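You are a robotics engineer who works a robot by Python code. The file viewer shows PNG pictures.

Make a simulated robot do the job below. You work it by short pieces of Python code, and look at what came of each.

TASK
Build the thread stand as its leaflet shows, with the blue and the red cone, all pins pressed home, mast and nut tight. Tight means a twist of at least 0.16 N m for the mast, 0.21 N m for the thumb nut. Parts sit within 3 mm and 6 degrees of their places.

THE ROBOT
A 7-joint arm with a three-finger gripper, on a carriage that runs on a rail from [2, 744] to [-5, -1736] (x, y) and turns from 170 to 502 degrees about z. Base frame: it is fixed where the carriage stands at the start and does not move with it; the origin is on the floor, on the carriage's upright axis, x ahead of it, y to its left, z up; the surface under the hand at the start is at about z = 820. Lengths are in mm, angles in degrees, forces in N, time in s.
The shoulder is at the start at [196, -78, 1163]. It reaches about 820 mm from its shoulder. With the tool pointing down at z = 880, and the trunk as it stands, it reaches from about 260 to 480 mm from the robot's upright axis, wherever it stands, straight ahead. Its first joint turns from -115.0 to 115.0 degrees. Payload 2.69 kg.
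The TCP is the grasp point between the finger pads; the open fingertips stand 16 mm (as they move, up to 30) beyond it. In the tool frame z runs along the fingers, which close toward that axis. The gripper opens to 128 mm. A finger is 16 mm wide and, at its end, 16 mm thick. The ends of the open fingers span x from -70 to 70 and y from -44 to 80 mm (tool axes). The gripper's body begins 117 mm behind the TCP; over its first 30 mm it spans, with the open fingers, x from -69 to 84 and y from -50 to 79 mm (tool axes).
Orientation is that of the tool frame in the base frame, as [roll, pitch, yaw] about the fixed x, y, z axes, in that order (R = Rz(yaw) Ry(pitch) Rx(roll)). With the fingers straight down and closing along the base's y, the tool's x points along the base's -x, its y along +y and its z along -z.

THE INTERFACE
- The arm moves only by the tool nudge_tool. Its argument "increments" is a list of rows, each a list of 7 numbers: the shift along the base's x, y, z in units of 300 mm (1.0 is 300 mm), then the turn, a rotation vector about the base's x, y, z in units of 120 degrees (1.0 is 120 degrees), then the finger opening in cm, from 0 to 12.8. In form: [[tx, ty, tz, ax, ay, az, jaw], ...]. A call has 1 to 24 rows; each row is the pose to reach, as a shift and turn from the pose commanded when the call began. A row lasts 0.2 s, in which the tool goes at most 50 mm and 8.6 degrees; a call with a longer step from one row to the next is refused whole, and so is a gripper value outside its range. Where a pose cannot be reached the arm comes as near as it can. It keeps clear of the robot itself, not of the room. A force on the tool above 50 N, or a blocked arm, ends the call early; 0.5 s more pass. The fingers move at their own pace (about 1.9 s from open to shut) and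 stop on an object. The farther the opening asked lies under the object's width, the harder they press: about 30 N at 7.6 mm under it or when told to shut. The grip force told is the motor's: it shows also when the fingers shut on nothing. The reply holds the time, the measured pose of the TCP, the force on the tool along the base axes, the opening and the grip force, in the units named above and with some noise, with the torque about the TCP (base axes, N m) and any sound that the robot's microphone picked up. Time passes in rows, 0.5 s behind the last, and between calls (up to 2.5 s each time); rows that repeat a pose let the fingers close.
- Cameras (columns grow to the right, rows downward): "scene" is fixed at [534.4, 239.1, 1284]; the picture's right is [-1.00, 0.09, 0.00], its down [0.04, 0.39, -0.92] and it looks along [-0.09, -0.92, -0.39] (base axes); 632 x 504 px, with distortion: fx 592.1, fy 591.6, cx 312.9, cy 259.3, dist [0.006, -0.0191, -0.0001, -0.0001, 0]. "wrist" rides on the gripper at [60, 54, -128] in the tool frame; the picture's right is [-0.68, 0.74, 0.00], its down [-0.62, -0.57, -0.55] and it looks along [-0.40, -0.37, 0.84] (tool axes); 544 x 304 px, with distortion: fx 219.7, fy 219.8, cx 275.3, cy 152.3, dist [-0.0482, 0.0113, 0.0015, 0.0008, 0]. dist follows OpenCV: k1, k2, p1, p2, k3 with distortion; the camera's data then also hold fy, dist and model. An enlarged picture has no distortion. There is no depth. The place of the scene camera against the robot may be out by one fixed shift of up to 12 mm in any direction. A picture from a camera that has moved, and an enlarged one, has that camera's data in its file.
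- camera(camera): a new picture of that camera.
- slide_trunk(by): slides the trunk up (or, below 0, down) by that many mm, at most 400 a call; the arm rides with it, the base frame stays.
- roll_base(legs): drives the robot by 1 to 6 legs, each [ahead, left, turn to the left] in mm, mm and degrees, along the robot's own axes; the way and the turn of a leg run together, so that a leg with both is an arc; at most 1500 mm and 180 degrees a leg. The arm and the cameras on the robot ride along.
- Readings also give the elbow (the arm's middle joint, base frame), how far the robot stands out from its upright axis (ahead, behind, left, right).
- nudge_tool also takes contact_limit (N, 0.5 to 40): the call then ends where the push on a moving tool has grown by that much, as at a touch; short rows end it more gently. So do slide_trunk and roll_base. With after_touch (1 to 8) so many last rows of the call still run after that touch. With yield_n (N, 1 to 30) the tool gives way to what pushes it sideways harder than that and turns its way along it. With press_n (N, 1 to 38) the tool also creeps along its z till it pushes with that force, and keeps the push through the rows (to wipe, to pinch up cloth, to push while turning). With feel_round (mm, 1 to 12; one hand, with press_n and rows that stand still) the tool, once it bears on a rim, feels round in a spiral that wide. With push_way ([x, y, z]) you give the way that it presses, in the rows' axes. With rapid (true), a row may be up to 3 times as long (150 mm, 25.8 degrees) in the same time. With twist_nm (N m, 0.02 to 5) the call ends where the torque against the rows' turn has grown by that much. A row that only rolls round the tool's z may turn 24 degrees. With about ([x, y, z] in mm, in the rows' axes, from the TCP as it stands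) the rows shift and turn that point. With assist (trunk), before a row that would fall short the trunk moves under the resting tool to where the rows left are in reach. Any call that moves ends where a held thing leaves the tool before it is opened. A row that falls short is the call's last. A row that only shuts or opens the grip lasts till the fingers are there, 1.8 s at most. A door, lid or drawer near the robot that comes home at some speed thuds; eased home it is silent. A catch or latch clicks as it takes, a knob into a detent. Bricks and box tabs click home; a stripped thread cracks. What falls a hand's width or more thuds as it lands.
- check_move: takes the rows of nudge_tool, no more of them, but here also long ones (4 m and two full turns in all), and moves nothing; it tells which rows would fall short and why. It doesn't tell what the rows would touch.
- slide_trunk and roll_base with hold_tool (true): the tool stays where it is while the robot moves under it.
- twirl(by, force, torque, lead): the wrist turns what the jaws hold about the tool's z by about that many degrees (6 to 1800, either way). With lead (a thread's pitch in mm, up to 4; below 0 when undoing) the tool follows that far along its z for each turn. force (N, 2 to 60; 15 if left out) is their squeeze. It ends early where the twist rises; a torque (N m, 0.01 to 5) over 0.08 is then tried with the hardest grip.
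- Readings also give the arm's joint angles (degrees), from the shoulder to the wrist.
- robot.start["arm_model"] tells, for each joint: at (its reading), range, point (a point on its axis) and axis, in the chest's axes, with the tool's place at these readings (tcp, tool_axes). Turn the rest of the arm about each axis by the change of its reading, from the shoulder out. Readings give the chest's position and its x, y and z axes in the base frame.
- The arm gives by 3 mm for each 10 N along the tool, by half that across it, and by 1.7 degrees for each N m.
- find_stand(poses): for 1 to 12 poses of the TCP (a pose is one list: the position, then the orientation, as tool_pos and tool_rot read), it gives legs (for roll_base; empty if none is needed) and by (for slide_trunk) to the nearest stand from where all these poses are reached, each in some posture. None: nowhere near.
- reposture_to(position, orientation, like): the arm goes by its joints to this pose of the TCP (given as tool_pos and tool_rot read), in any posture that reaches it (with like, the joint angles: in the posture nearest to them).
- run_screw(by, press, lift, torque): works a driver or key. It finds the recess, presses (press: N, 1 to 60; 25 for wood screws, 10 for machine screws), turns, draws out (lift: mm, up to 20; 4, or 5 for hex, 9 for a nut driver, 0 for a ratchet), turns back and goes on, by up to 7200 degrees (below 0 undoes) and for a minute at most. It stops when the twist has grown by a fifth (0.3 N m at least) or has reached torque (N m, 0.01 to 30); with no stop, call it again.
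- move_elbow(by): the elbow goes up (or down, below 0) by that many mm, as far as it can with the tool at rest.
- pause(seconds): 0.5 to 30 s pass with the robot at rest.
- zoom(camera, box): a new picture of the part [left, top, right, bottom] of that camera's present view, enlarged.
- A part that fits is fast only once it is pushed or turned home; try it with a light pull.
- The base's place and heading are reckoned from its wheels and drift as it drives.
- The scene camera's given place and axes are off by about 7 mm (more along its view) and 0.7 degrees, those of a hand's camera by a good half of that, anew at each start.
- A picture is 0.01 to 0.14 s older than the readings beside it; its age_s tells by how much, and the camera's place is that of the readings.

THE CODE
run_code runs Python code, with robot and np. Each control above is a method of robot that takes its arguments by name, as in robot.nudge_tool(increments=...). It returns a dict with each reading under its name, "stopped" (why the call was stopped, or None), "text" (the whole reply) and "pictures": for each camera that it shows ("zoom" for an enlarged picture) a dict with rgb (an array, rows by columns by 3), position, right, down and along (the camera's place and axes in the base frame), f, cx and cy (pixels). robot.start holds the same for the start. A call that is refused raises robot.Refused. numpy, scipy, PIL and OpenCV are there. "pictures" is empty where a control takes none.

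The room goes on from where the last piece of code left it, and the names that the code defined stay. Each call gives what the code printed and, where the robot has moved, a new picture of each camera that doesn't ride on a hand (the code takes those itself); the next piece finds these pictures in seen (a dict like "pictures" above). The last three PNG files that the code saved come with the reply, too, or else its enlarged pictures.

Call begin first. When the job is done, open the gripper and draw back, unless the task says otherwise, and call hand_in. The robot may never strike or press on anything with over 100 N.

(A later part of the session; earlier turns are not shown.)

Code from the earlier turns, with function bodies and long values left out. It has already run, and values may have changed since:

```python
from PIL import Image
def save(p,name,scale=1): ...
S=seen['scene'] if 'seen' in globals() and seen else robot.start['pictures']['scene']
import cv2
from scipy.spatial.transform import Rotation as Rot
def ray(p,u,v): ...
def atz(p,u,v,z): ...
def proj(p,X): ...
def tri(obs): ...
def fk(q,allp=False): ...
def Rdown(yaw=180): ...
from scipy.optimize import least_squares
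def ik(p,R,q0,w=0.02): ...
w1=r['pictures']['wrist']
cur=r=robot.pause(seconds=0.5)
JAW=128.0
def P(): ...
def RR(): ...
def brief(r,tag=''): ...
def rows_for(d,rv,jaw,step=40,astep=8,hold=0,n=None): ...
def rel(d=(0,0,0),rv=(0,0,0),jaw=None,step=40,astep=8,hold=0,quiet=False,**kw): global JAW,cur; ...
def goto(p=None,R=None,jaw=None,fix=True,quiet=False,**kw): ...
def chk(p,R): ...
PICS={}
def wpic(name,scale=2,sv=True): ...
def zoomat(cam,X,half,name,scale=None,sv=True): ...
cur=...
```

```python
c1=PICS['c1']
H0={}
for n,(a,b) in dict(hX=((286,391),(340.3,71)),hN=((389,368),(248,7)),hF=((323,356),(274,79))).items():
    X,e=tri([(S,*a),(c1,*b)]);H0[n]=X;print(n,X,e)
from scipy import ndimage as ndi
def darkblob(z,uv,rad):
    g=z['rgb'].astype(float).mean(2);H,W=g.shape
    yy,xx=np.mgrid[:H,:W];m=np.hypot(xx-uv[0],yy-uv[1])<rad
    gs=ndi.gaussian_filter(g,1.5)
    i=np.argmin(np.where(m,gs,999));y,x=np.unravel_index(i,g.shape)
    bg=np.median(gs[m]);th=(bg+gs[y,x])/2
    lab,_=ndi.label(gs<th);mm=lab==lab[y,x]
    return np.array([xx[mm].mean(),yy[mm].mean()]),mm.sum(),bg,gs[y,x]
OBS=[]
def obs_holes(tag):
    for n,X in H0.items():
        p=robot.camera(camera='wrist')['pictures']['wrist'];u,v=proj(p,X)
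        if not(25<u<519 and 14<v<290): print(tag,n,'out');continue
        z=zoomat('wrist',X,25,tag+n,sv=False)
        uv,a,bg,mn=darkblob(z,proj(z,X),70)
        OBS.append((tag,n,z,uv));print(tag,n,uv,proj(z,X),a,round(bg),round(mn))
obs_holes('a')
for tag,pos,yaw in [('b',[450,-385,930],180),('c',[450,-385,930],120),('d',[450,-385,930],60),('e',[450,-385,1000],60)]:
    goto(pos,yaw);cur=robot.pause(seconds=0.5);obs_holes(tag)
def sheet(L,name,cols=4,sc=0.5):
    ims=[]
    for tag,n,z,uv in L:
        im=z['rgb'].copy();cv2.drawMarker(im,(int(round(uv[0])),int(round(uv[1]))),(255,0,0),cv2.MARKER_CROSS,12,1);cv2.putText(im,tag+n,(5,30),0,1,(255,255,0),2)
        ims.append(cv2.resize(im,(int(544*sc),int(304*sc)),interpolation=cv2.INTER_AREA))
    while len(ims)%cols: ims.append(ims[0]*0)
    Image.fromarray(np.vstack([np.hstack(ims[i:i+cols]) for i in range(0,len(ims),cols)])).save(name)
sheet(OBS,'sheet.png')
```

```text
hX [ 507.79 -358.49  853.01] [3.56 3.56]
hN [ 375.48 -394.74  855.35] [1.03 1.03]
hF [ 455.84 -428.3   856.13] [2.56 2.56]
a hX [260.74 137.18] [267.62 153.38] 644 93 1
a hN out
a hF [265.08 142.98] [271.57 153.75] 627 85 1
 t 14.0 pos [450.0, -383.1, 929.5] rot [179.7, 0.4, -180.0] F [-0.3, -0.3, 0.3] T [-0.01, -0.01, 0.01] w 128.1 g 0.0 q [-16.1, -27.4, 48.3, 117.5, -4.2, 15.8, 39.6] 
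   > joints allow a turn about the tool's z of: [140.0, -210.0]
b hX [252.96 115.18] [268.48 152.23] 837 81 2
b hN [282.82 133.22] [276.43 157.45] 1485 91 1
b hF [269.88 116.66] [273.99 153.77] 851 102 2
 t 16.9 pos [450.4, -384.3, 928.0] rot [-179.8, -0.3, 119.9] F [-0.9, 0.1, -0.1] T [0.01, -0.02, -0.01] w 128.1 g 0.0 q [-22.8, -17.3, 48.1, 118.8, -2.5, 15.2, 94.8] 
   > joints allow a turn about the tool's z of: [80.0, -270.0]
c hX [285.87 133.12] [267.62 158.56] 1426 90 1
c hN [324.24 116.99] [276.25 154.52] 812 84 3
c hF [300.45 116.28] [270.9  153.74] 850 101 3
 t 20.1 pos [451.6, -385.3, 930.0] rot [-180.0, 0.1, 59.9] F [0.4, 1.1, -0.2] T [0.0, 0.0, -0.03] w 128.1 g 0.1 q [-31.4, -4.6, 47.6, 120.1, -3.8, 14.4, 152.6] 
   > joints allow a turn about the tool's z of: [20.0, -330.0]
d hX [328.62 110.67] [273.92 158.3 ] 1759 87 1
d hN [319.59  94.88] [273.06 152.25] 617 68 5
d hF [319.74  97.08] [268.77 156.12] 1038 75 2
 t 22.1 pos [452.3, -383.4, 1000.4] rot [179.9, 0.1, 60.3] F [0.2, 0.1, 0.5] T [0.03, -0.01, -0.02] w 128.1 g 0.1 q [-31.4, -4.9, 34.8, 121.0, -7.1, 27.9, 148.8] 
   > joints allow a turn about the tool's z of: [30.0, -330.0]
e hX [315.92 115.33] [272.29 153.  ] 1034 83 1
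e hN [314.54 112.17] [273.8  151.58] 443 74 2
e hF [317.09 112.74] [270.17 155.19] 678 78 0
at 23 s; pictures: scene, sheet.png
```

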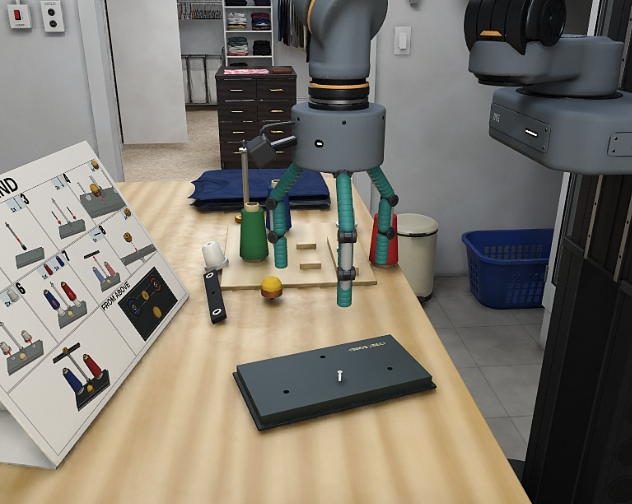

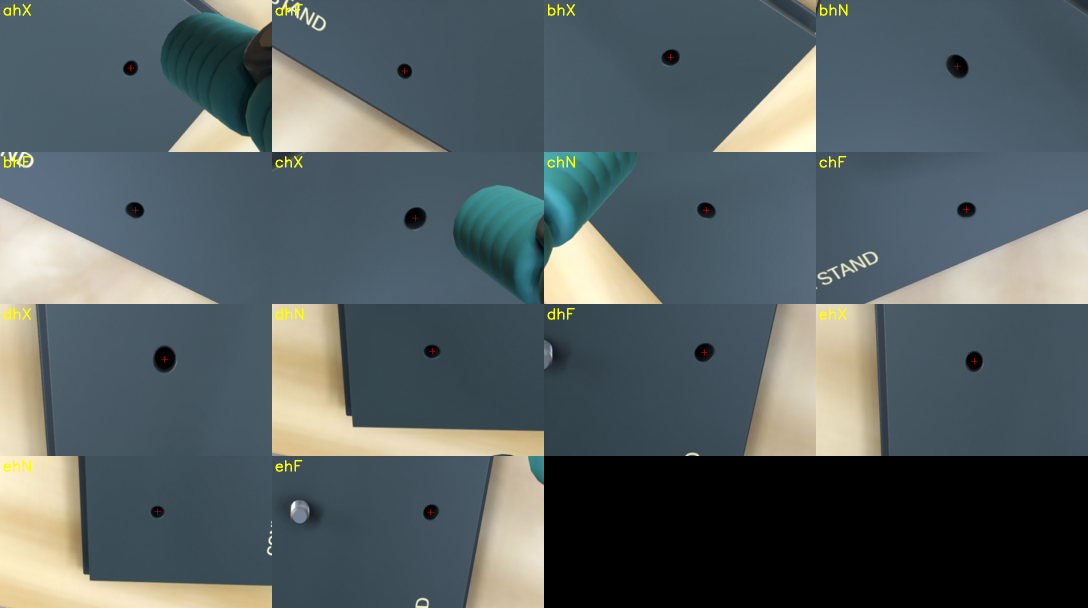

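```python
n0=len(OBS)
for tag,pos,yaw in [('f',[450,-385,980],150),('g',[450,-385,930],240),('h',[450,-385,930],300),('i',[450,-385,1000],300),('j',[450,-385,900],340)]:
    goto(pos,yaw);cur=robot.pause(seconds=1);obs_holes(tag)
sheet(OBS[n0:],'sheet.png')
CAL=np.zeros(6)
def corr(z,c=None):
    c=CAL if c is None else c
    Rc=np.stack([z['right'],z['down'],z['along']],1)
    Rn=Rc@Rot.from_rotvec(np.radians(c[3:6])).as_matrix()
    o=dict(z);o['position']=np.array(z['position'])+Rc@c[:3];o['right'],o['down'],o['along']=Rn.T
    return o
names=list(H0)
def res(x):
    out=[]
    for tag,n,z,uv in OBS:
        X=x[6+3*names.index(n):9+3*names.index(n)]
        zz=corr(z,x[:6]);dep=(X-zz['position'])@zz['along']
        out+=list((proj(zz,X)-uv)/z['f']*dep)
    return np.r_[out,x[:3]/4*0.3,x[3:6]/0.4*0.3]
s=least_squares(res,np.r_[np.zeros(6),np.concatenate([H0[n] for n in names])])
print(s.x);print(s.fun.reshape(-1,2).T, np.std(s.fun))
print('sd',np.sqrt(np.diag(np.linalg.inv(s.jac.T@s.jac)))*np.std(s.fun))
```

```text
t 26.0 pos [450.5, -383.9, 981.8] rot [179.9, 0.0, 149.9] F [-0.4, -0.6, 0.1] T [-0.02, -0.02, 0.03] w 128.1 g 0.1 q [-20.4, -21.0, 38.7, 119.8, -6.0, 24.7, 64.8] 
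   > joints allow a turn about the tool's z of: [120.0, -240.0]
f hX [273.26 140.54] [268.53 157.14] 799 86 1
f hN [294.82 141.73] [274.55 154.82] 805 87 0
f hF [285.74 139.08] [273.92 155.05] 642 109 2
 t 30.3 pos [449.8, -385.4, 931.1] rot [-179.7, 0.0, -120.0] F [-0.6, -0.7, -0.4] T [0.05, -0.02, -0.04] w 128.1 g 0.1 q [-11.3, -34.1, 48.7, 115.4, -5.5, 18.2, -18.4] 
   > joints allow a turn about the tool's z of: [200.0, -150.0]
g hX [261.92  93.11] [270.84 154.43] 680 79 1
g hN [247.93  74.73] [272.95 137.56] 1924 86 1
g hF [260.67  86.65] [274.96 154.65] 1127 69 2
 t 33.9 pos [449.1, -385.2, 929.6] rot [179.8, 0.0, -60.4] F [0.2, 0.0, 1.4] T [-0.01, 0.01, -0.01] w 128.1 g 0.1 q [-6.4, -40.6, 49.7, 113.0, -4.9, 20.2, -78.0] 
   > joints allow a turn about the tool's z of: [260.0, -90.0]
h hX [291.33  76.62] [274.75 157.05] 981 112 20
h hN [341.29  91.42] [269.74 156.93] 11921 91 63
h hF [210.36  70.53] [272.2  152.77] 64822 94 90
 t 36.1 pos [448.9, -386.1, 1001.3] rot [-179.9, 0.1, -60.0] F [-1.3, 0.6, -0.1] T [0.0, 0.03, 0.0] w 128.1 g 0.0 q [-6.8, -40.1, 37.5, 114.6, -8.0, 32.2, -81.7] 
   > joints allow a turn about the tool's z of: [270.0, -90.0]
i hX [281.47  98.27] [273.61 155.72] 617 119 3
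i hN [276.55  81.14] [268.27 155.8 ] 885 91 3
i hF [275.7  74.1] [273.59 156.36] 1007 90 14
 t 39.3 pos [450.3, -384.7, 899.9] rot [179.8, 0.1, -20.0] F [0.1, 0.4, -0.7] T [0.01, 0.01, -0.03] w 128.1 g 0.2 q [-3.9, -44.1, 55.6, 109.6, -4.4, 17.3, -116.6] 
   > joints allow a turn about the tool's z of: [300.0, -50.0]
j hX [106.21 162.81] [276.63 156.88] 39402 132 39
j hN [204.47 141.38] [267.51 155.71] 3832 59 56
j hF [418.07 147.74] [271.38 156.29] 76055 89 83
[  -2.6    18.09   26.19    2.      1.13   -2.5   494.37 -366.26  888.46  394.11 -397.86  886.69  456.52 -423.12  888.66]
[[ 5.04  7.31  2.32 -0.37 -1.76  1.65 -3.92 -1.13 -0.84 -2.81  0.36 -0.57 -2.41 -3.04 -1.19  2.08 -1.13 -1.5   0.68 -2.96 -4.93 -8.29  5.4  -0.49
  -4.87  0.19 14.47 11.78 -9.11 -0.19  1.96  0.85]
 [-7.91 -9.44  4.83 -0.38  4.29  1.37  2.28  5.63 -0.7   4.24  3.59  1.82 -2.73  0.67  0.27 -2.27 -0.69  6.41  0.6   1.81  4.52 -0.62 -2.06 -0.92
   2.9   1.65 -6.59 -2.96 -9.52  1.36  1.5  -1.88]] 4.4089919742581465
sd [ 6.04 31.77 47.64  1.61  2.56  3.03  3.75  3.41 57.8   4.26  3.82 57.79  2.66  2.9  57.87]
at 40 s; pictures: scene, sheet.png
```

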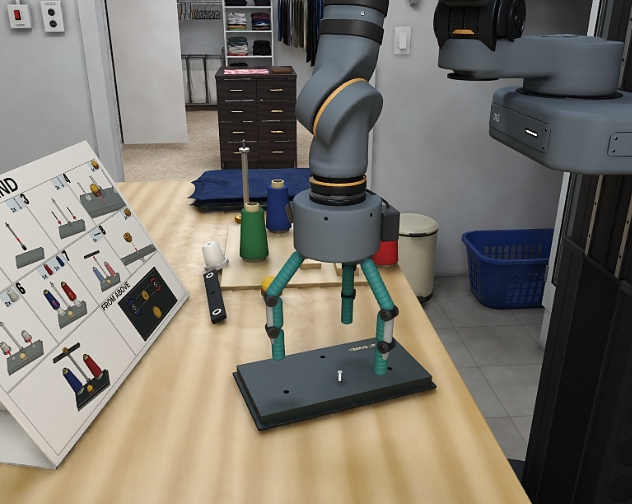

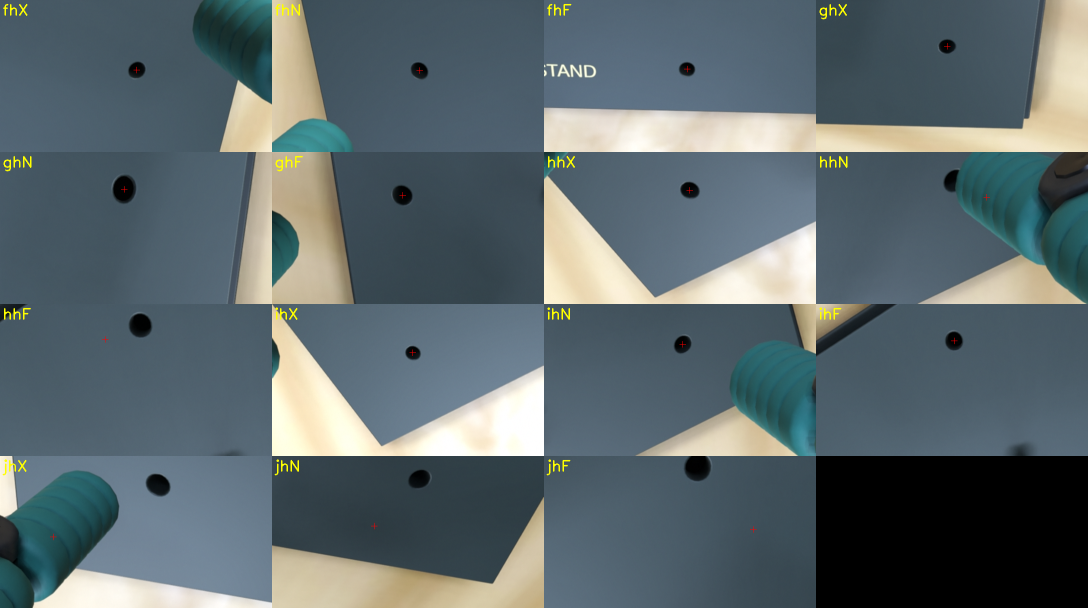

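```python
fixes={'hhF':(280,42),'jhX':(316,58),'jhN':(296,46)}
O2=[]
for tag,n,z,uv in OBS:
    k=tag+n
    if k in('hhN','jhF'): continue
    if k in fixes: uv=darkblob(z,fixes[k],20)[0]
    O2.append((tag,n,z,uv))
OBS=O2
s=least_squares(res,np.r_[np.zeros(6),np.concatenate([H0[n] for n in names])])
print(s.x);print(s.fun.reshape(-1,2).T, np.std(s.fun))
print('sd',np.sqrt(np.diag(np.linalg.inv(s.jac.T@s.jac)))*np.std(s.fun))
print([t+n for t,n,_,_ in OBS])
for t,n,z,uv in OBS:
    if n=='hX': print(t,z['tR'].T@(z['position']-z['tp']),z['tp'])
```

```text
[  -2.13    2.97    2.82    0.06   -0.26   -0.09  510.37 -362.71  834.76  373.57 -401.6   834.91  457.35 -437.21  835.18]
[[-0.58 -0.3   0.83  0.69  0.59 -0.07 -0.31 -0.2   0.31  0.66  0.21  0.08  0.27 -0.24 -0.12  0.63  0.05 -0.04 -0.01 -0.24 -0.9  -1.09  0.26 -0.52
   0.38 -0.21 -0.15 -0.16  0.21 -0.19]
 [ 0.55  0.47 -0.35 -0.33 -0.24 -0.04  0.64  0.57 -0.24 -0.21 -0.18  0.46  0.11  0.44 -0.51 -0.38 -0.65 -0.05 -0.8  -0.6  -0.31  0.61 -0.57 -0.3
  -0.1   1.11  0.91  0.22  0.04 -0.07]] 0.4633263190640282
sd [0.94 3.39 5.04 0.17 0.28 0.32 0.47 0.45 6.12 0.54 0.54 6.11 0.36 0.35 6.12]
['ahX', 'ahF', 'bhX', 'bhN', 'bhF', 'chX', 'chN', 'chF', 'dhX', 'dhN', 'dhF', 'ehX', 'ehN', 'ehF', 'fhX', 'fhN', 'fhF', 'ghX', 'ghN', 'ghF', 'hhX', 'hhF', 'ihX', 'ihN', 'ihF', 'jhX', 'jhN']
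a [  61.44   54.79 -126.09] [ 460.1 -429.6 1020.2]
b [  61.14   53.36 -126.34] [ 449.9 -383.5  929.6]
c [  60.05   52.97 -126.38] [ 450.5 -384.4  928.1]
d [  58.11   52.76 -126.9 ] [ 451.6 -385.3  930.1]
e [  57.71   52.94 -126.01] [ 451.8 -383.7 1000.5]
f [  61.1   52.2 -126. ] [ 450.7 -384.3  981.9]
g [  59.11   56.04 -126.  ] [ 449.9 -385.5  931. ]
h [  58.64   56.83 -126.6 ] [ 449.2 -385.1  929.7]
i [  58.59   55.33 -125.6 ] [ 448.7 -386.1 1001.2]
j [  57.82   55.83 -126.71] [ 450.4 -384.7  899.9]
at 40 s; pictures: none, as the robot has not moved
```

```python
seen_t=set()
for t,n,z,uv in OBS:
    if t in seen_t: continue
    seen_t.add(t)
    Rc=np.stack([z['right'],z['down'],z['along']],1)
    Rtc=z['tR'].T@Rc
    if t=='a': Rtc0=Rtc
    print(t,z['position']-z['tp']-z['tR']@[60,54,-128],np.degrees(Rot.from_matrix(z['tR']@Rtc@Rtc0.T@z['tR'].T).as_rotvec()))
def corr2(z,c):
    Rn=z['tR']@Rtc0@Rot.from_rotvec(np.radians(c[3:6])).as_matrix()
    o=dict(z);o['position']=z['tp']+z['tR']@(np.array([60,54,-128.])+c[:3]);o['right'],o['down'],o['along']=Rn.T
    return o
def res2(x):
    out=[]
    for tag,n,z,uv in OBS:
        X=x[6+3*names.index(n):9+3*names.index(n)]
        zz=corr2(z,x[:6]);dep=(X-zz['position'])@zz['along']
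        out+=list((proj(zz,X)-uv)/z['f']*dep)
    return np.r_[out,x[:3]/4*0.3,x[3:6]/0.4*0.3]
s2=least_squares(res2,s.x);print(s2.x,np.std(s2.fun));print(s2.fun.reshape(-1,2).T)
```

```text
a [-1.44  0.8  -1.91] [ 0.  0. -0.]
b [-1.13 -0.63 -1.67] [-0.01 -0.06 -0.16]
c [-0.93 -0.46 -1.62] [ 0.05 -0.03 -0.04]
d [-2.02 -1.02 -1.1 ] [ 0.02  0.   -0.23]
e [-2.05 -1.47 -1.99] [ 0.19 -0.03 -0.15]
f [-1.85 -1.   -2.  ] [ 0.01 -0.09 -0.1 ]
g [-1.31  1.79 -2.02] [-0.02  0.06 -0.08]
h [-3.14 -0.21 -1.39] [ 0.07  0.03 -0.1 ]
i [-1.85  0.57 -2.4 ] [ 0.01  0.03 -0.08]
j [-2.68 -0.98 -1.28] [ 0.12 -0.08  0.  ]
[  -2.29   -1.38   -3.36   -0.09   -0.76    0.02  513.22 -362.52  837.24  374.   -401.53  837.08  459.21 -438.04  837.32] 0.32875109932706376
[[ 0.03 -0.14 -0.01  0.05 -0.07  0.19 -0.02  0.16  0.07  0.22  0.04 -0.11  0.06 -0.24 -0.48  0.17 -0.31  0.75  0.61  0.66 -0.39 -0.78  0.26 -0.39
   0.11 -0.41 -0.04 -0.17 -0.25 -0.57]
 [ 0.27  0.39  0.47  0.25  0.22 -0.5   0.02 -0.02 -0.08 -0.01  0.07  0.14 -0.06  0.15  0.16  0.02 -0.18 -0.06 -0.49 -0.37 -0.8   0.01 -0.48 -0.26
   0.01  0.78  0.35 -0.1  -0.06  0.02]]
at 40 s; pictures: none, as the robot has not moved
```

```python
CAL=s2.x[:6].copy()
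H0={n:s2.x[6+3*i:9+3*i] for i,n in enumerate(names)}
def C(z): return corr2(z,CAL)
def wz(X,half,name,sv=True,scale=2):
    p=wpic('_',sv=False);u,v=proj(C(p),X);H,W=p['rgb'].shape[:2]
    hw,hh=half*W/H,half
    u=np.clip(u,hw,W-hw);v=np.clip(v,hh,H-hh)
    z=robot.zoom(camera='wrist',box=[int(round(u-hw)),int(round(v-hh)),int(round(u+hw)),int(round(v+hh))])['pictures']['zoom']
    z['tp']=P();z['tR']=RR();PICS[name]=z
    if sv: save(z,name+'.png',scale)
    return z
def obs_holes(tag):
    for n,X in H0.items():
        z=wz(X,25,tag+n,sv=False);pr=proj(C(z),X)
        if not(30<pr[0]<514 and 30<pr[1]<274): print(tag,n,'out');continue
        uv,a,bg,mn=darkblob(z,pr,40)
        print(tag,n,uv,pr,a,round(bg),round(mn))
        if 300<a<2600 and mn<25: OBS.append((tag,n,z,uv))
goto([450,-385,960],270)
goto([450,-385,960],180)
n0=len(OBS)
for tag,rv in [('k',[22,0,0]),('l',[0,-22,0]),('m',[-22,0,0]),('n',[0,12,0])]:
    R=Rot.from_rotvec(np.radians(rv)).as_matrix()@Rdown(180)
    t=chk([450,-385,960],R)
    if 'every row' not in t: print(tag,t);continue
    goto([450,-385,960],R);cur=robot.pause(seconds=1);obs_holes(tag)
goto([450,-385,960],180)
sheet(OBS[n0:],'sheet.png')
s2=least_squares(res2,s2.x);print(s2.x,np.std(s2.fun));print(s2.fun.reshape(-1,2).T)
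print('sd',np.sqrt(np.diag(np.linalg.inv(s2.jac.T@s2.jac)))*np.std(s2.fun))
```

```text
t 43.4 pos [450.0, -385.6, 959.5] rot [179.8, 0.2, -89.9] F [0.0, 0.2, -0.7] T [0.01, 0.01, 0.03] w 128.1 g 0.0 q [-7.7, -38.6, 44.0, 114.9, -5.2, 24.4, -50.9] 
   > joints allow a turn about the tool's z of: [230.0, -120.0]
 t 46.8 pos [449.0, -385.7, 960.4] rot [-179.7, -0.2, 180.0] F [-0.7, 0.1, -0.8] T [-0.04, -0.04, 0.01] w 128.1 g 0.2 q [-16.7, -26.6, 42.9, 118.1, -5.8, 22.4, 37.5] 
   > joints allow a turn about the tool's z of: [140.0, -210.0]
 t 49.5 pos [449.8, -384.7, 959.8] rot [157.8, 0.1, -180.0] F [-0.7, -0.9, 0.7] T [0.03, 0.0, 0.02] w 128.1 g 0.1 q [34.9, -79.0, 49.9, 107.1, 61.0, 20.0, -24.0] 
   > joints allow a turn about the tool's z of: [260.0, -180.0]
k hX [272.1  148.19] [272.5  151.53] 639 81 2
k hN [276.73 152.27] [276.05 154.31] 1119 87 1
k hF [276.09 153.84] [275.19 155.93] 785 88 0
 t 52.3 pos [451.6, -383.8, 961.2] rot [-179.6, 21.8, -179.9] F [0.8, -0.4, 0.0] T [0.02, 0.0, 0.02] w 128.1 g 0.0 q [-11.7, -49.1, 42.7, 132.5, 79.0, -23.2, -7.4] 
   > joints allow a turn about the tool's z of: [250.0, -180.0]
l hX [273.05 162.69] [269.4  158.18] 669 77 1
l hN [278.09 117.05] [275.53 108.64] 1895 89 0
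l hF [276.66 165.41] [273.41 158.52] 786 87 1
m would fall short: row 4 (row 4: joint 5 at its end (1 is at the shoulder); short by 0.0 mm and 3.0 degrees; another posture of the arm reaches the last pose; with assist the robot looks for a place from which the rows are in reach)
n would fall short: row 3, 4, 5 (row 3: joint 5 at its end (1 is at the shoulder); short by 0.0 mm and 3.0 degrees; another posture of the arm reaches the last pose; with assist the robot looks for a place from which the rows are in reach)
 t 56.1 pos [449.0, -384.1, 957.6] rot [-179.9, 4.9, 180.0] F [0.6, 1.1, -0.7] T [-0.01, -0.02, 0.01] w 128.1 g 0.0 q [-30.1, -9.5, 40.9, 126.5, 163.3, -10.9, -118.8] 
   > out of reach, approached as far as the arm can: row 1 (row 1: joint 5 at its end (1 is at the shoulder); short by 3.0 mm and 5.0 degrees)
   > joints allow a turn about the tool's z of: [290.0, -60.0]
[  -1.93   -1.11   -5.58   -0.16   -0.73   -0.01  513.28 -362.48  839.29  373.92 -401.7   839.2   459.26 -438.13  839.6 ] 0.33927950500319176
[[-0.03 -0.23 -0.08 -0.06 -0.13  0.14 -0.04  0.12  0.05  0.27  0.06 -0.14  0.1  -0.21 -0.53  0.07 -0.37  0.68  0.47  0.54 -0.42 -0.84  0.19 -0.4
   0.02 -0.41 -0.03  0.62  0.26  0.34 -0.28  0.26 -0.   -0.15 -0.42 -0.55]
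 [ 0.31  0.5   0.51  0.4   0.37 -0.42  0.16  0.12 -0.    0.03  0.2   0.11 -0.05  0.2   0.18  0.13 -0.07 -0.07 -0.45 -0.25 -0.8   0.08 -0.52 -0.36
  -0.03  0.84  0.36  0.14 -0.14 -0.04 -0.34 -0.41 -0.66 -0.08 -0.12 -0.01]]
sd [0.65 0.64 0.57 0.11 0.13 0.12 0.3  0.2  0.69 0.35 0.24 0.67 0.17 0.24 0.7 ]
at 56 s; pictures: scene, sheet.png
```

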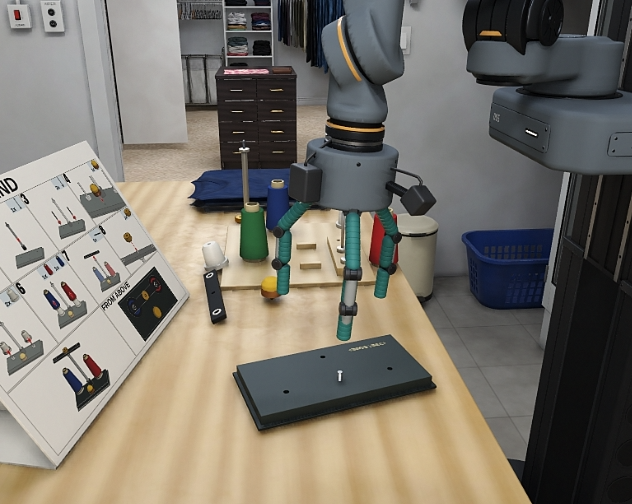

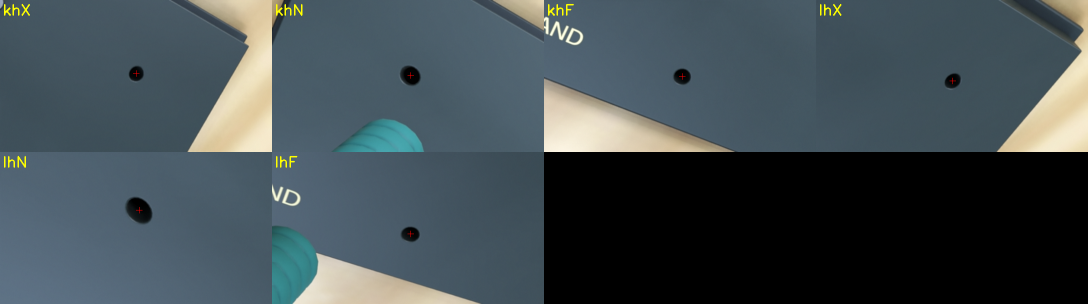

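```python
CAL=s2.x[:6].copy()
H0={n:s2.x[6+3*i:9+3*i] for i,n in enumerate(names)}
R=RR()
rel([0,0,40]) 
try:
    cur=robot.reposture_to(position=[450,-400,1080],orientation=[-180,0,180],like=[-20,-15,25,115,-8,40,28]);brief(cur)
except robot.Refused as e: print('refused',e)
print(cur['text'])
```

```text
t 56.6 pos [447.4, -386.2, 963.2] rot [180.0, 4.9, 180.0] F [-0.8, -0.5, -1.0] T [0.0, 0.0, 0.01] w 128.1 g 0.1 q [-30.0, -9.7, 39.7, 127.1, 164.5, -11.5, -119.6] 
   > out of reach, approached as far as the arm can: row 1 (row 1: joint 5 at its end (1 is at the shoulder); short by 36.0 mm and 0.0 degrees)
   > joints allow a turn about the tool's z of: [290.0, -60.0]
 t 60.8 pos [449.3, -400.9, 1081.1] rot [179.7, -0.1, 179.8] F [-0.5, 0.1, 0.3] T [-0.03, -0.03, 0.0] w 128.1 g 0.1 q [-24.5, -12.6, 21.2, 119.2, -11.6, 45.9, 24.8] 
time: 60.8
tool_pos: [449.3, -400.9, 1081.1]
tool_rot: [179.7, -0.1, 179.8]
ft_force: [-0.5, 0.1, 0.3]
torque: [-0.03, -0.03, 0.0]
width: 128.1
grasp_force: 0.1
joint angles: [-24.5, -12.6, 21.2, 119.2, -11.6, 45.9, 24.8]
elbow: [312.7, -507.6, 1515.7]
trunk travel left (down, up): [-880.0, 110.0]
robot x, y, heading: [-1.6, -651.6, -0.4]
stands out: [532.0, 218.0, 1607.0, 1293.0]
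chest position: [-2.2, -654.1, 1263.9]
chest axes: [[1.0, -0.0032, -0.0001], [0.0032, 1.0, 0.0], [0.0001, 0.0, 1.0]]
at 61 s; pictures: scene
```

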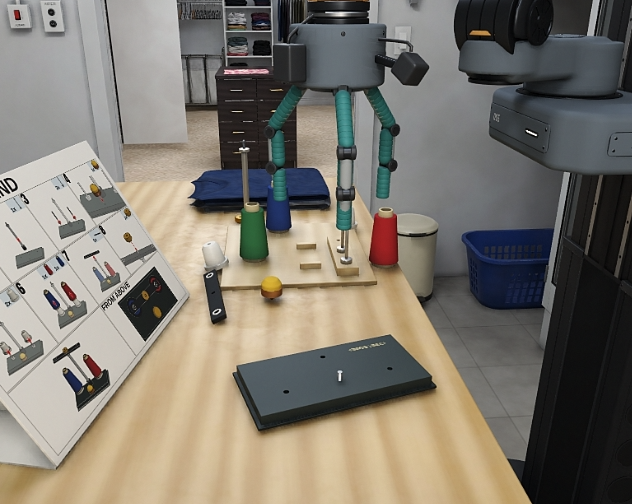

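```python
cur=robot.slide_trunk(by=-70);brief(cur)
goto([450,-385,930],180)
ims=[];ims2=[]
for j in (128,70,40,20,0):
    rel(jaw=j,hold=3)
    z=robot.zoom(camera='scene',box=[260,170,420,330])['pictures']['zoom'];PICS['fs%d'%j]=z;z['tp']=P();z['tR']=RR()
    ims.append(z['rgb']);ims2.append(wpic('fw%d'%j,sv=False)['rgb'])
Image.fromarray(np.vstack([np.hstack(ims[:3]),np.hstack(ims[3:]+[ims[0]*0])])).save('a.png')
Image.fromarray(np.vstack([np.hstack(ims2[1:3]),np.hstack(ims2[3:])])).save('b.png')
```

```text
t 62.2 pos [449.4, -400.6, 1010.7] rot [179.8, 0.0, 179.9] F [-0.7, 0.1, -0.3] T [0.02, -0.04, 0.01] w 128.1 g 0.0 q [-23.1, -14.8, 21.2, 119.1, -11.7, 46.0, 25.6] 
 t 63.8 pos [449.5, -384.9, 930.3] rot [179.9, 0.0, 179.9] F [-0.3, 0.1, 0.4] T [0.0, -0.02, -0.02] w 128.1 g 0.0 q [-24.6, -14.7, 35.1, 120.7, -6.7, 27.9, 31.8] 
   > joints allow a turn about the tool's z of: [150.0, -210.0]
 t 64.6 pos [449.6, -384.9, 930.0] rot [179.9, 0.0, 179.8] F [0.5, -0.7, -0.7] T [0.0, -0.03, -0.06] w 128.1 g 0.0 q [-24.6, -14.7, 35.1, 120.7, -6.7, 27.9, 31.7] 
   > mean force: [0.32, 0.0, -0.02]
   > joints allow a turn about the tool's z of: [150.0, -210.0]
 t 66.4 pos [449.6, -384.8, 930.0] rot [179.8, 0.0, -179.8] F [0.7, -0.9, 0.2] T [0.04, -0.02, 0.0] w 70.3 g 0.1 q [-24.5, -14.8, 35.1, 120.7, -6.7, 27.9, 31.4] 
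   > mean force: [-0.4, -0.07, -0.08]
   > joints allow a turn about the tool's z of: [150.0, -210.0]
 t 67.8 pos [449.6, -384.8, 930.0] rot [179.8, 0.0, -179.8] F [0.5, -0.2, -0.6] T [0.01, 0.02, 0.02] w 40.4 g 0.0 q [-24.5, -14.8, 35.1, 120.7, -6.7, 27.9, 31.4] 
   > mean force: [0.09, 0.16, -0.05]
   > joints allow a turn about the tool's z of: [150.0, -210.0]
 t 69.2 pos [449.6, -384.8, 930.0] rot [179.8, 0.0, -179.8] F [-0.5, -0.2, 0.1] T [-0.01, 0.02, 0.03] w 20.3 g 0.2 q [-24.5, -14.8, 35.1, 120.7, -6.7, 27.9, 31.4] 
   > mean force: [-0.17, -0.12, 0.0]
   > joints allow a turn about the tool's z of: [150.0, -210.0]
 t 70.6 pos [449.6, -384.8, 930.0] rot [179.8, 0.0, -179.8] F [0.3, -0.9, 0.3] T [-0.01, 0.0, 0.01] w 2.3 g 30.0 q [-24.5, -14.8, 35.1, 120.7, -6.7, 27.9, 31.4] 
   > mean force: [0.0, 0.09, 0.09]
   > joints allow a turn about the tool's z of: [150.0, -210.0]
at 71 s; pictures: scene, a.png, b.png
```

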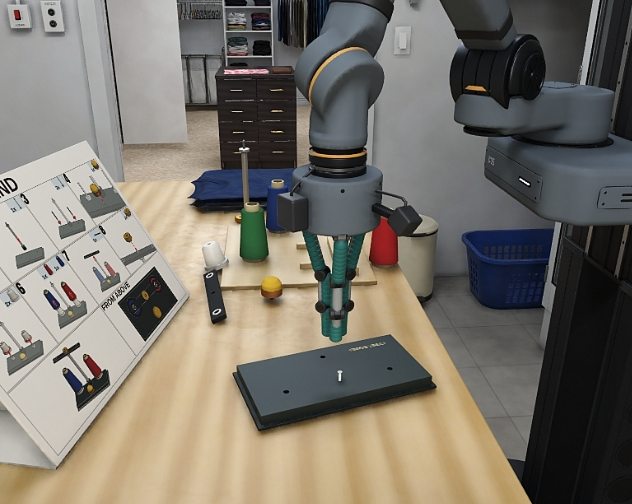

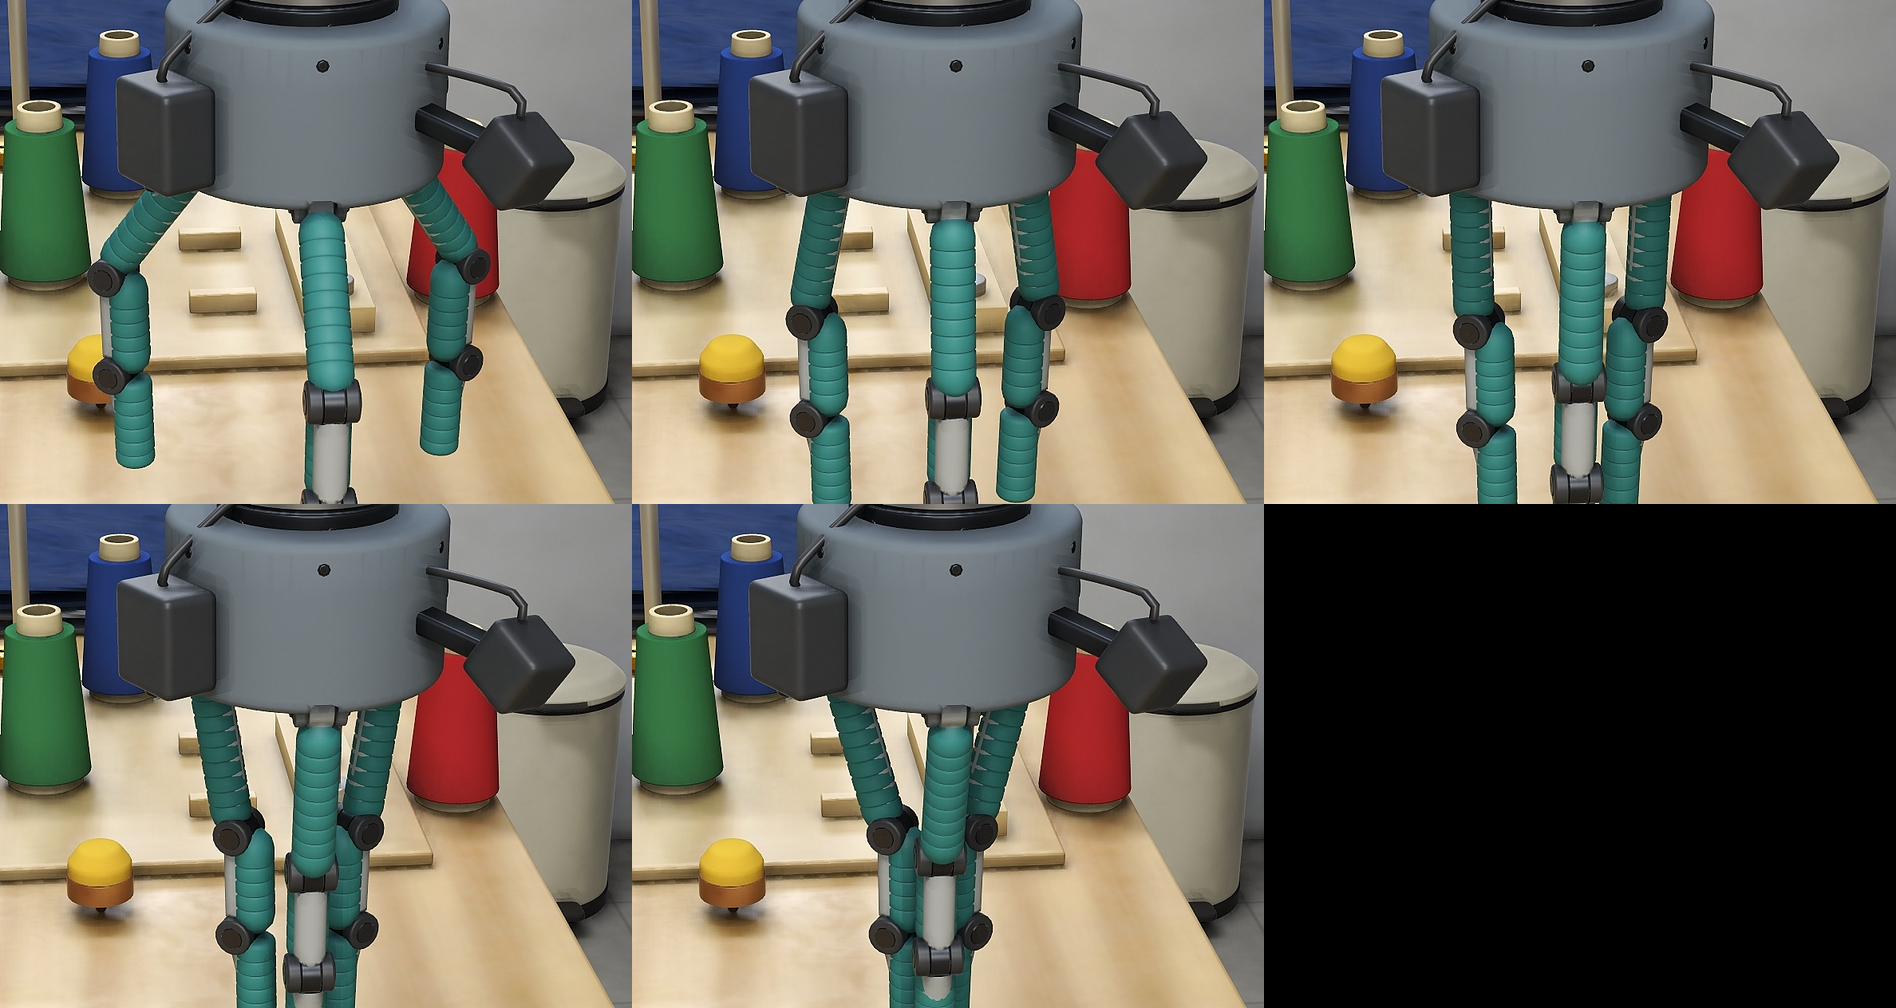

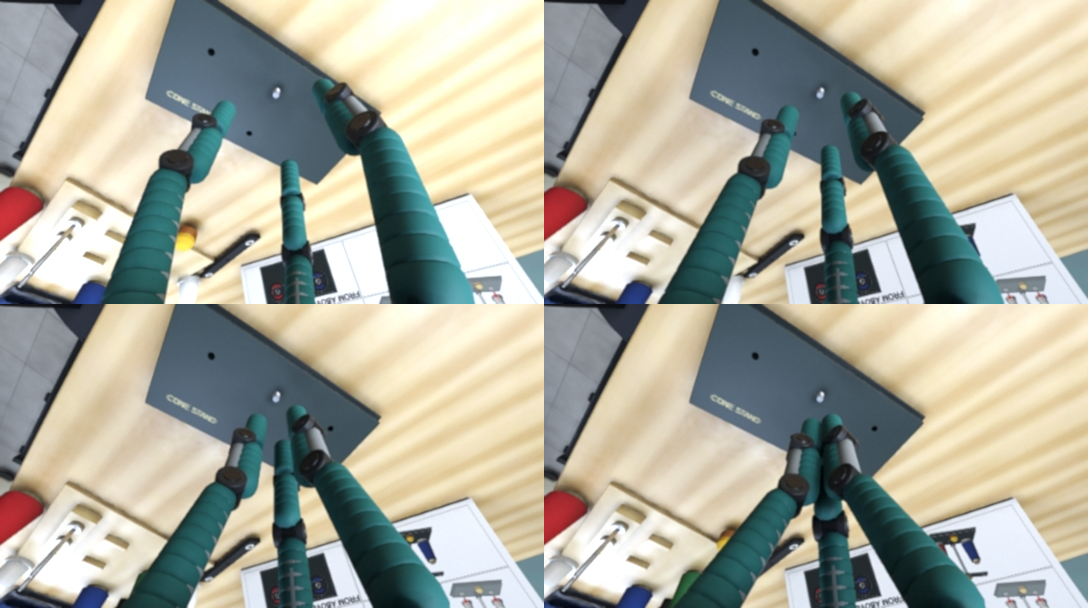

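```python
goto([415,-405,885],180,jaw=6)
rel([0,0,-30],step=2,contact_limit=3)
cur=robot.pause(seconds=1);brief(cur)
z=zoomat('scene',[415,-405,845],40,'a')
rel([0,0,40])
rel(jaw=60,hold=2,quiet=True)
goto([450,-385,930],180,quiet=True)
z=wz([446,-378,845],25,'b')
```

```text
t 72.2 pos [415.1, -404.5, 884.9] rot [179.9, 0.0, 179.9] F [0.0, -1.6, 0.4] T [0.02, 0.0, 0.03] w 5.9 g 0.0 q [-24.7, -16.1, 40.0, 131.1, -1.9, 10.2, 37.6] 
   > joints allow a turn about the tool's z of: [150.0, -220.0]
 t 75.1 pos [413.8, -404.0, 867.3] rot [179.9, 0.0, 179.9] F [0.5, -0.1, 0.8] T [0.02, 0.0, 0.03] w 5.9 g 0.1 q [-24.8, -16.2, 43.8, 130.6, -0.4, 6.4, 38.2] STOP:stopped in row 12: the force on the tool changed by as much as was asked; the commanded pose now lies on the row's line, as far along as the tool got
   > joints allow a turn about the tool's z of: [150.0, -220.0]
   > stopped in row 12: the force on the tool changed by as much as was asked; the commanded pose now lies on the row's line, as far along as the tool got
 t 76.1 pos [414.6, -403.2, 867.4] rot [179.8, 0.0, 179.9] F [-0.2, -0.3, 0.9] T [0.02, -0.01, 0.03] w 5.9 g 0.0 q [-24.9, -16.2, 43.8, 130.4, -0.5, 6.6, 38.2] 
   > mean force: [-0.06, -0.07, -0.01]
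 t 76.7 pos [412.8, -402.9, 907.2] rot [-179.9, 0.2, 179.9] F [-0.3, -0.3, -0.5] T [-0.05, 0.05, 0.01] w 5.9 g 0.1 q [-25.3, -15.9, 35.4, 131.6, -4.5, 14.9, 38.1] 
   > joints allow a turn about the tool's z of: [150.0, -220.0]
at 80 s; pictures: scene, a.png, b.png
```

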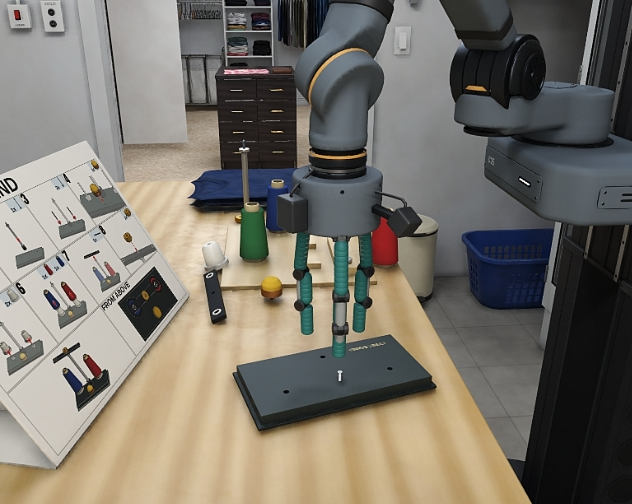

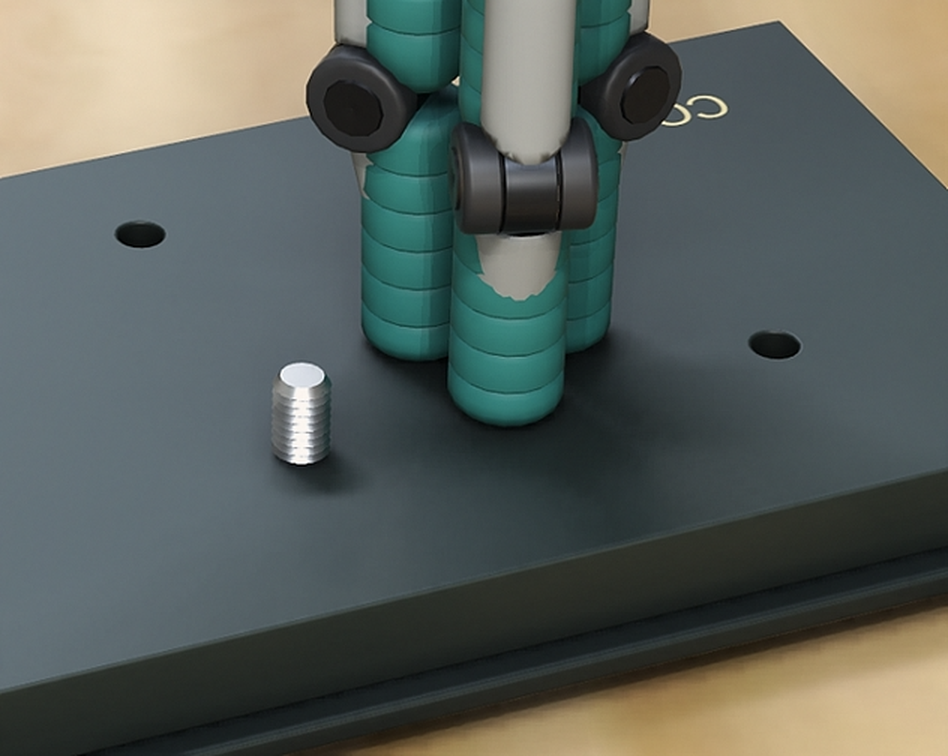

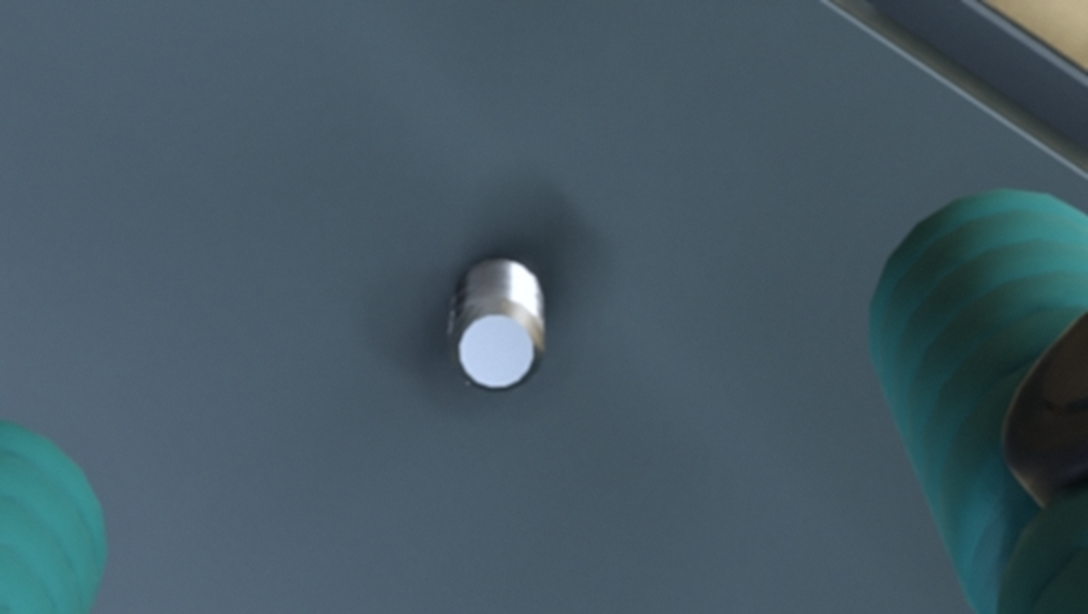

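```python
PICS['stud1']=PICS['b']
goto([450,-385,930],90,quiet=True)
z=wz([446,-378,845],25,'stud2')
goto([480,-450,1060],180,jaw=128,quiet=True)
goto([520,-640,1070],180)
wpic('s1')
goto([500,-830,1100],180)
wpic('s2')
```

```text
t 89.2 pos [521.5, -640.4, 1070.1] rot [-179.8, 0.0, 180.0] F [0.8, 0.9, 1.0] T [0.01, 0.02, 0.02] w 127.7 g 0.1 q [4.0, -9.0, 13.4, 113.9, -16.9, 61.7, -11.6] 
   > joints allow a turn about the tool's z of: [200.0, -170.0]
 t 91.3 pos [499.5, -830.5, 1100.7] rot [179.9, 0.0, -179.9] F [-0.4, -0.9, 0.1] T [0.04, -0.02, 0.0] w 127.7 g 0.1 q [24.4, -4.1, 13.1, 106.3, -19.6, 71.3, -40.4] 
   > joints allow a turn about the tool's z of: [230.0, -140.0]
at 91 s; pictures: scene, stud2.png, s1.png, s2.png
```

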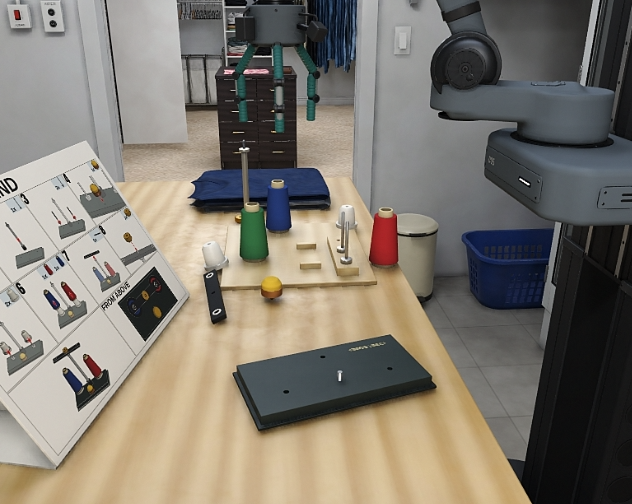

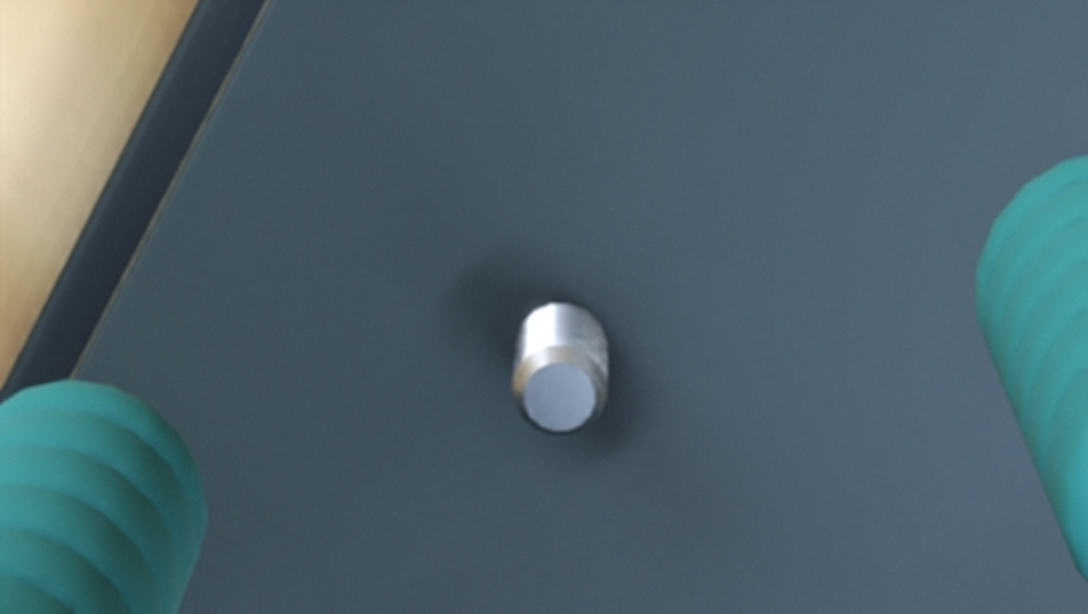

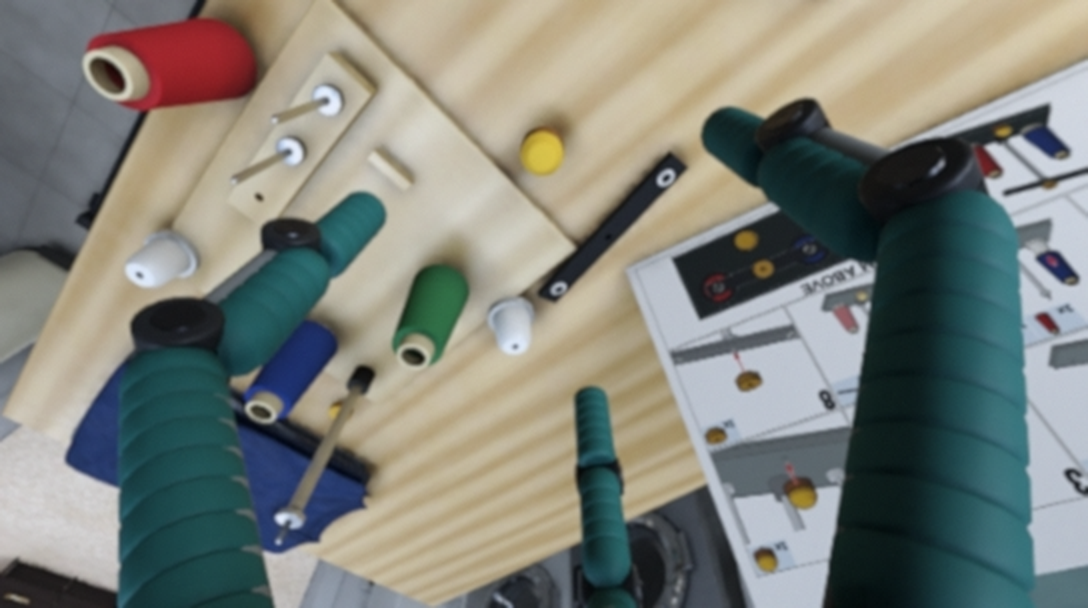

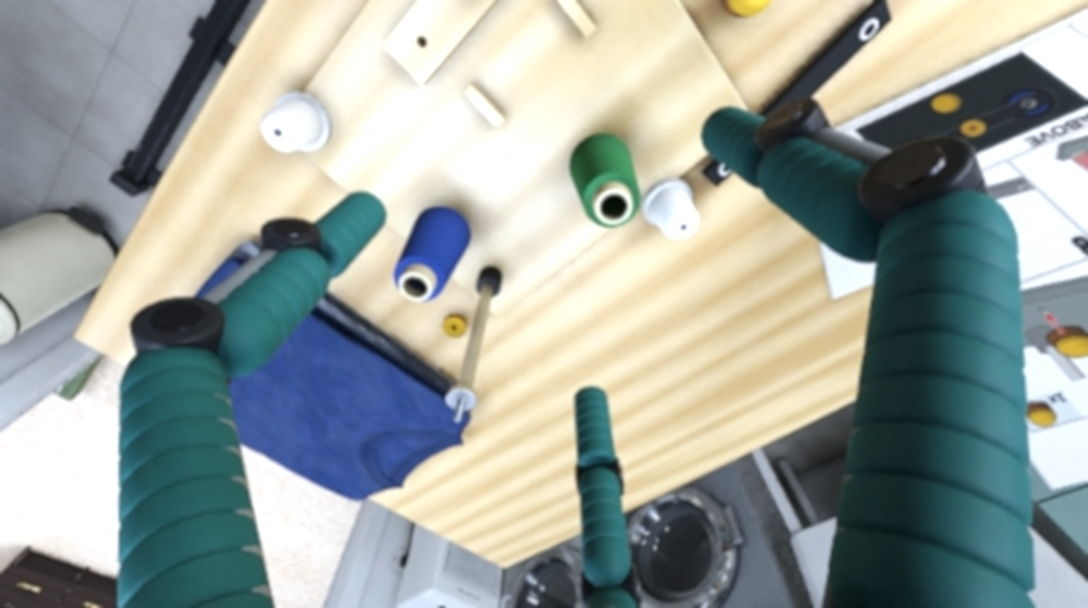

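```python
def T2(*obs):
    return tri([(C(PICS[n]) if PICS[n].get('cam')!='scene' else CS(PICS[n]),(u+.5)/s-.5,(v+.5)/s-.5) for n,u,v,s in obs])
STUD,e=T2(('stud1',497,351,2),('stud2',560,397,2));print('stud',STUD,e)
F={}
F['masttop']=T2(('s1',279,542,2),('s2',458,419,2))
F['mastcollar']=T2(('s1',289,520,2),('s2',461,400,2))
F['mastfoot']=T2(('s1',362,379,2),('s2',489,280,2))
F['blue']=T2(('s1',262,410,2),('s2',414,286,2))
F['green']=T2(('s1',413,353,2),('s2',613,207,2))
F['holdA']=T2(('s1',515,347,2),('s2',683,227,2))
F['holdB']=T2(('s1',139,272,2),('s2',277,132,2))
F['blockhole']=T2(('s1',259,198,2),('s2',422,42,2))
F['eye1']=T2(('s1',667,178,2),('s2',869,29,2))
F['nut']=T2(('c0',381,381,2),('s2',454,326,2))
F['red']=T2(('s1',104,72,2),('c1',42,372,2))
F['cush']=T2(('s1',542,153,2),('c1',421,372,2))
for k,v in F.items(): print(k,v)
mt=F['mastcollar'][0]
goto([mt[0],mt[1],1100],180)
wz(mt,30,'m1t');wz(F['mastfoot'][0],25,'m1f',sv=False)
goto([mt[0],mt[1],1100],270)
wz(mt,30,'m2t');wz(F['mastfoot'][0],25,'m2f',sv=False)
Image.fromarray(np.hstack([PICS['m1f']['rgb'],PICS['m2f']['rgb']])).save('a.png')
```

```text
stud [ 443.7  -381.57  854.27] [0.57 0.57]
masttop (array([ 567.19, -984.31, 1026.07]), array([0.53, 0.53]))
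mastcollar (array([ 566.72, -985.81, 1007.24]), array([0.4, 0.4]))
mastfoot (array([ 565.4 , -985.3 ,  837.24]), array([1.19, 1.19]))
blue (array([ 497.87, -983.52,  933.8 ]), array([0.74, 0.74]))
green (array([ 551.98, -824.55,  934.55]), array([0.8, 0.8]))
holdA (array([ 634.36, -800.21,  869.87]), array([0.71, 0.71]))
holdB (array([ 342.53, -992.7 ,  870.98]), array([0.01, 0.01]))
blockhole (array([ 381.35, -862.59,  846.66]), array([0.7, 0.7]))
eye1 (array([ 611.69, -596.73,  831.38]), array([0.72, 0.72]))
nut (array([  576.25, -1057.99,   836.48]), array([2., 2.]))
red (array([ 298.57, -795.58,  928.42]), array([0.21, 0.21]))
cush (array([ 521.26, -658.39,  846.73]), array([1.2, 1.2]))
 t 93.6 pos [568.1, -986.6, 1098.6] rot [-179.8, -0.2, 179.8] F [-0.4, -0.5, -0.3] T [0.04, -0.01, -0.01] w 127.7 g 0.0 q [33.7, -1.2, 41.3, 58.5, -29.2, 96.0, -61.6] 
   > joints allow a turn about the tool's z of: [270.0, -110.0]
 t 97.0 pos [567.0, -985.4, 1099.7] rot [179.9, 0.1, -90.2] F [-0.6, -0.1, -0.9] T [-0.04, 0.01, -0.01] w 127.7 g 0.0 q [42.1, -12.2, 42.0, 57.5, -29.4, 96.7, -149.3] 
   > joints allow a turn about the tool's z of: [360.0, -20.0]
at 97 s; pictures: scene, m1t.png, m2t.png, a.png
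```

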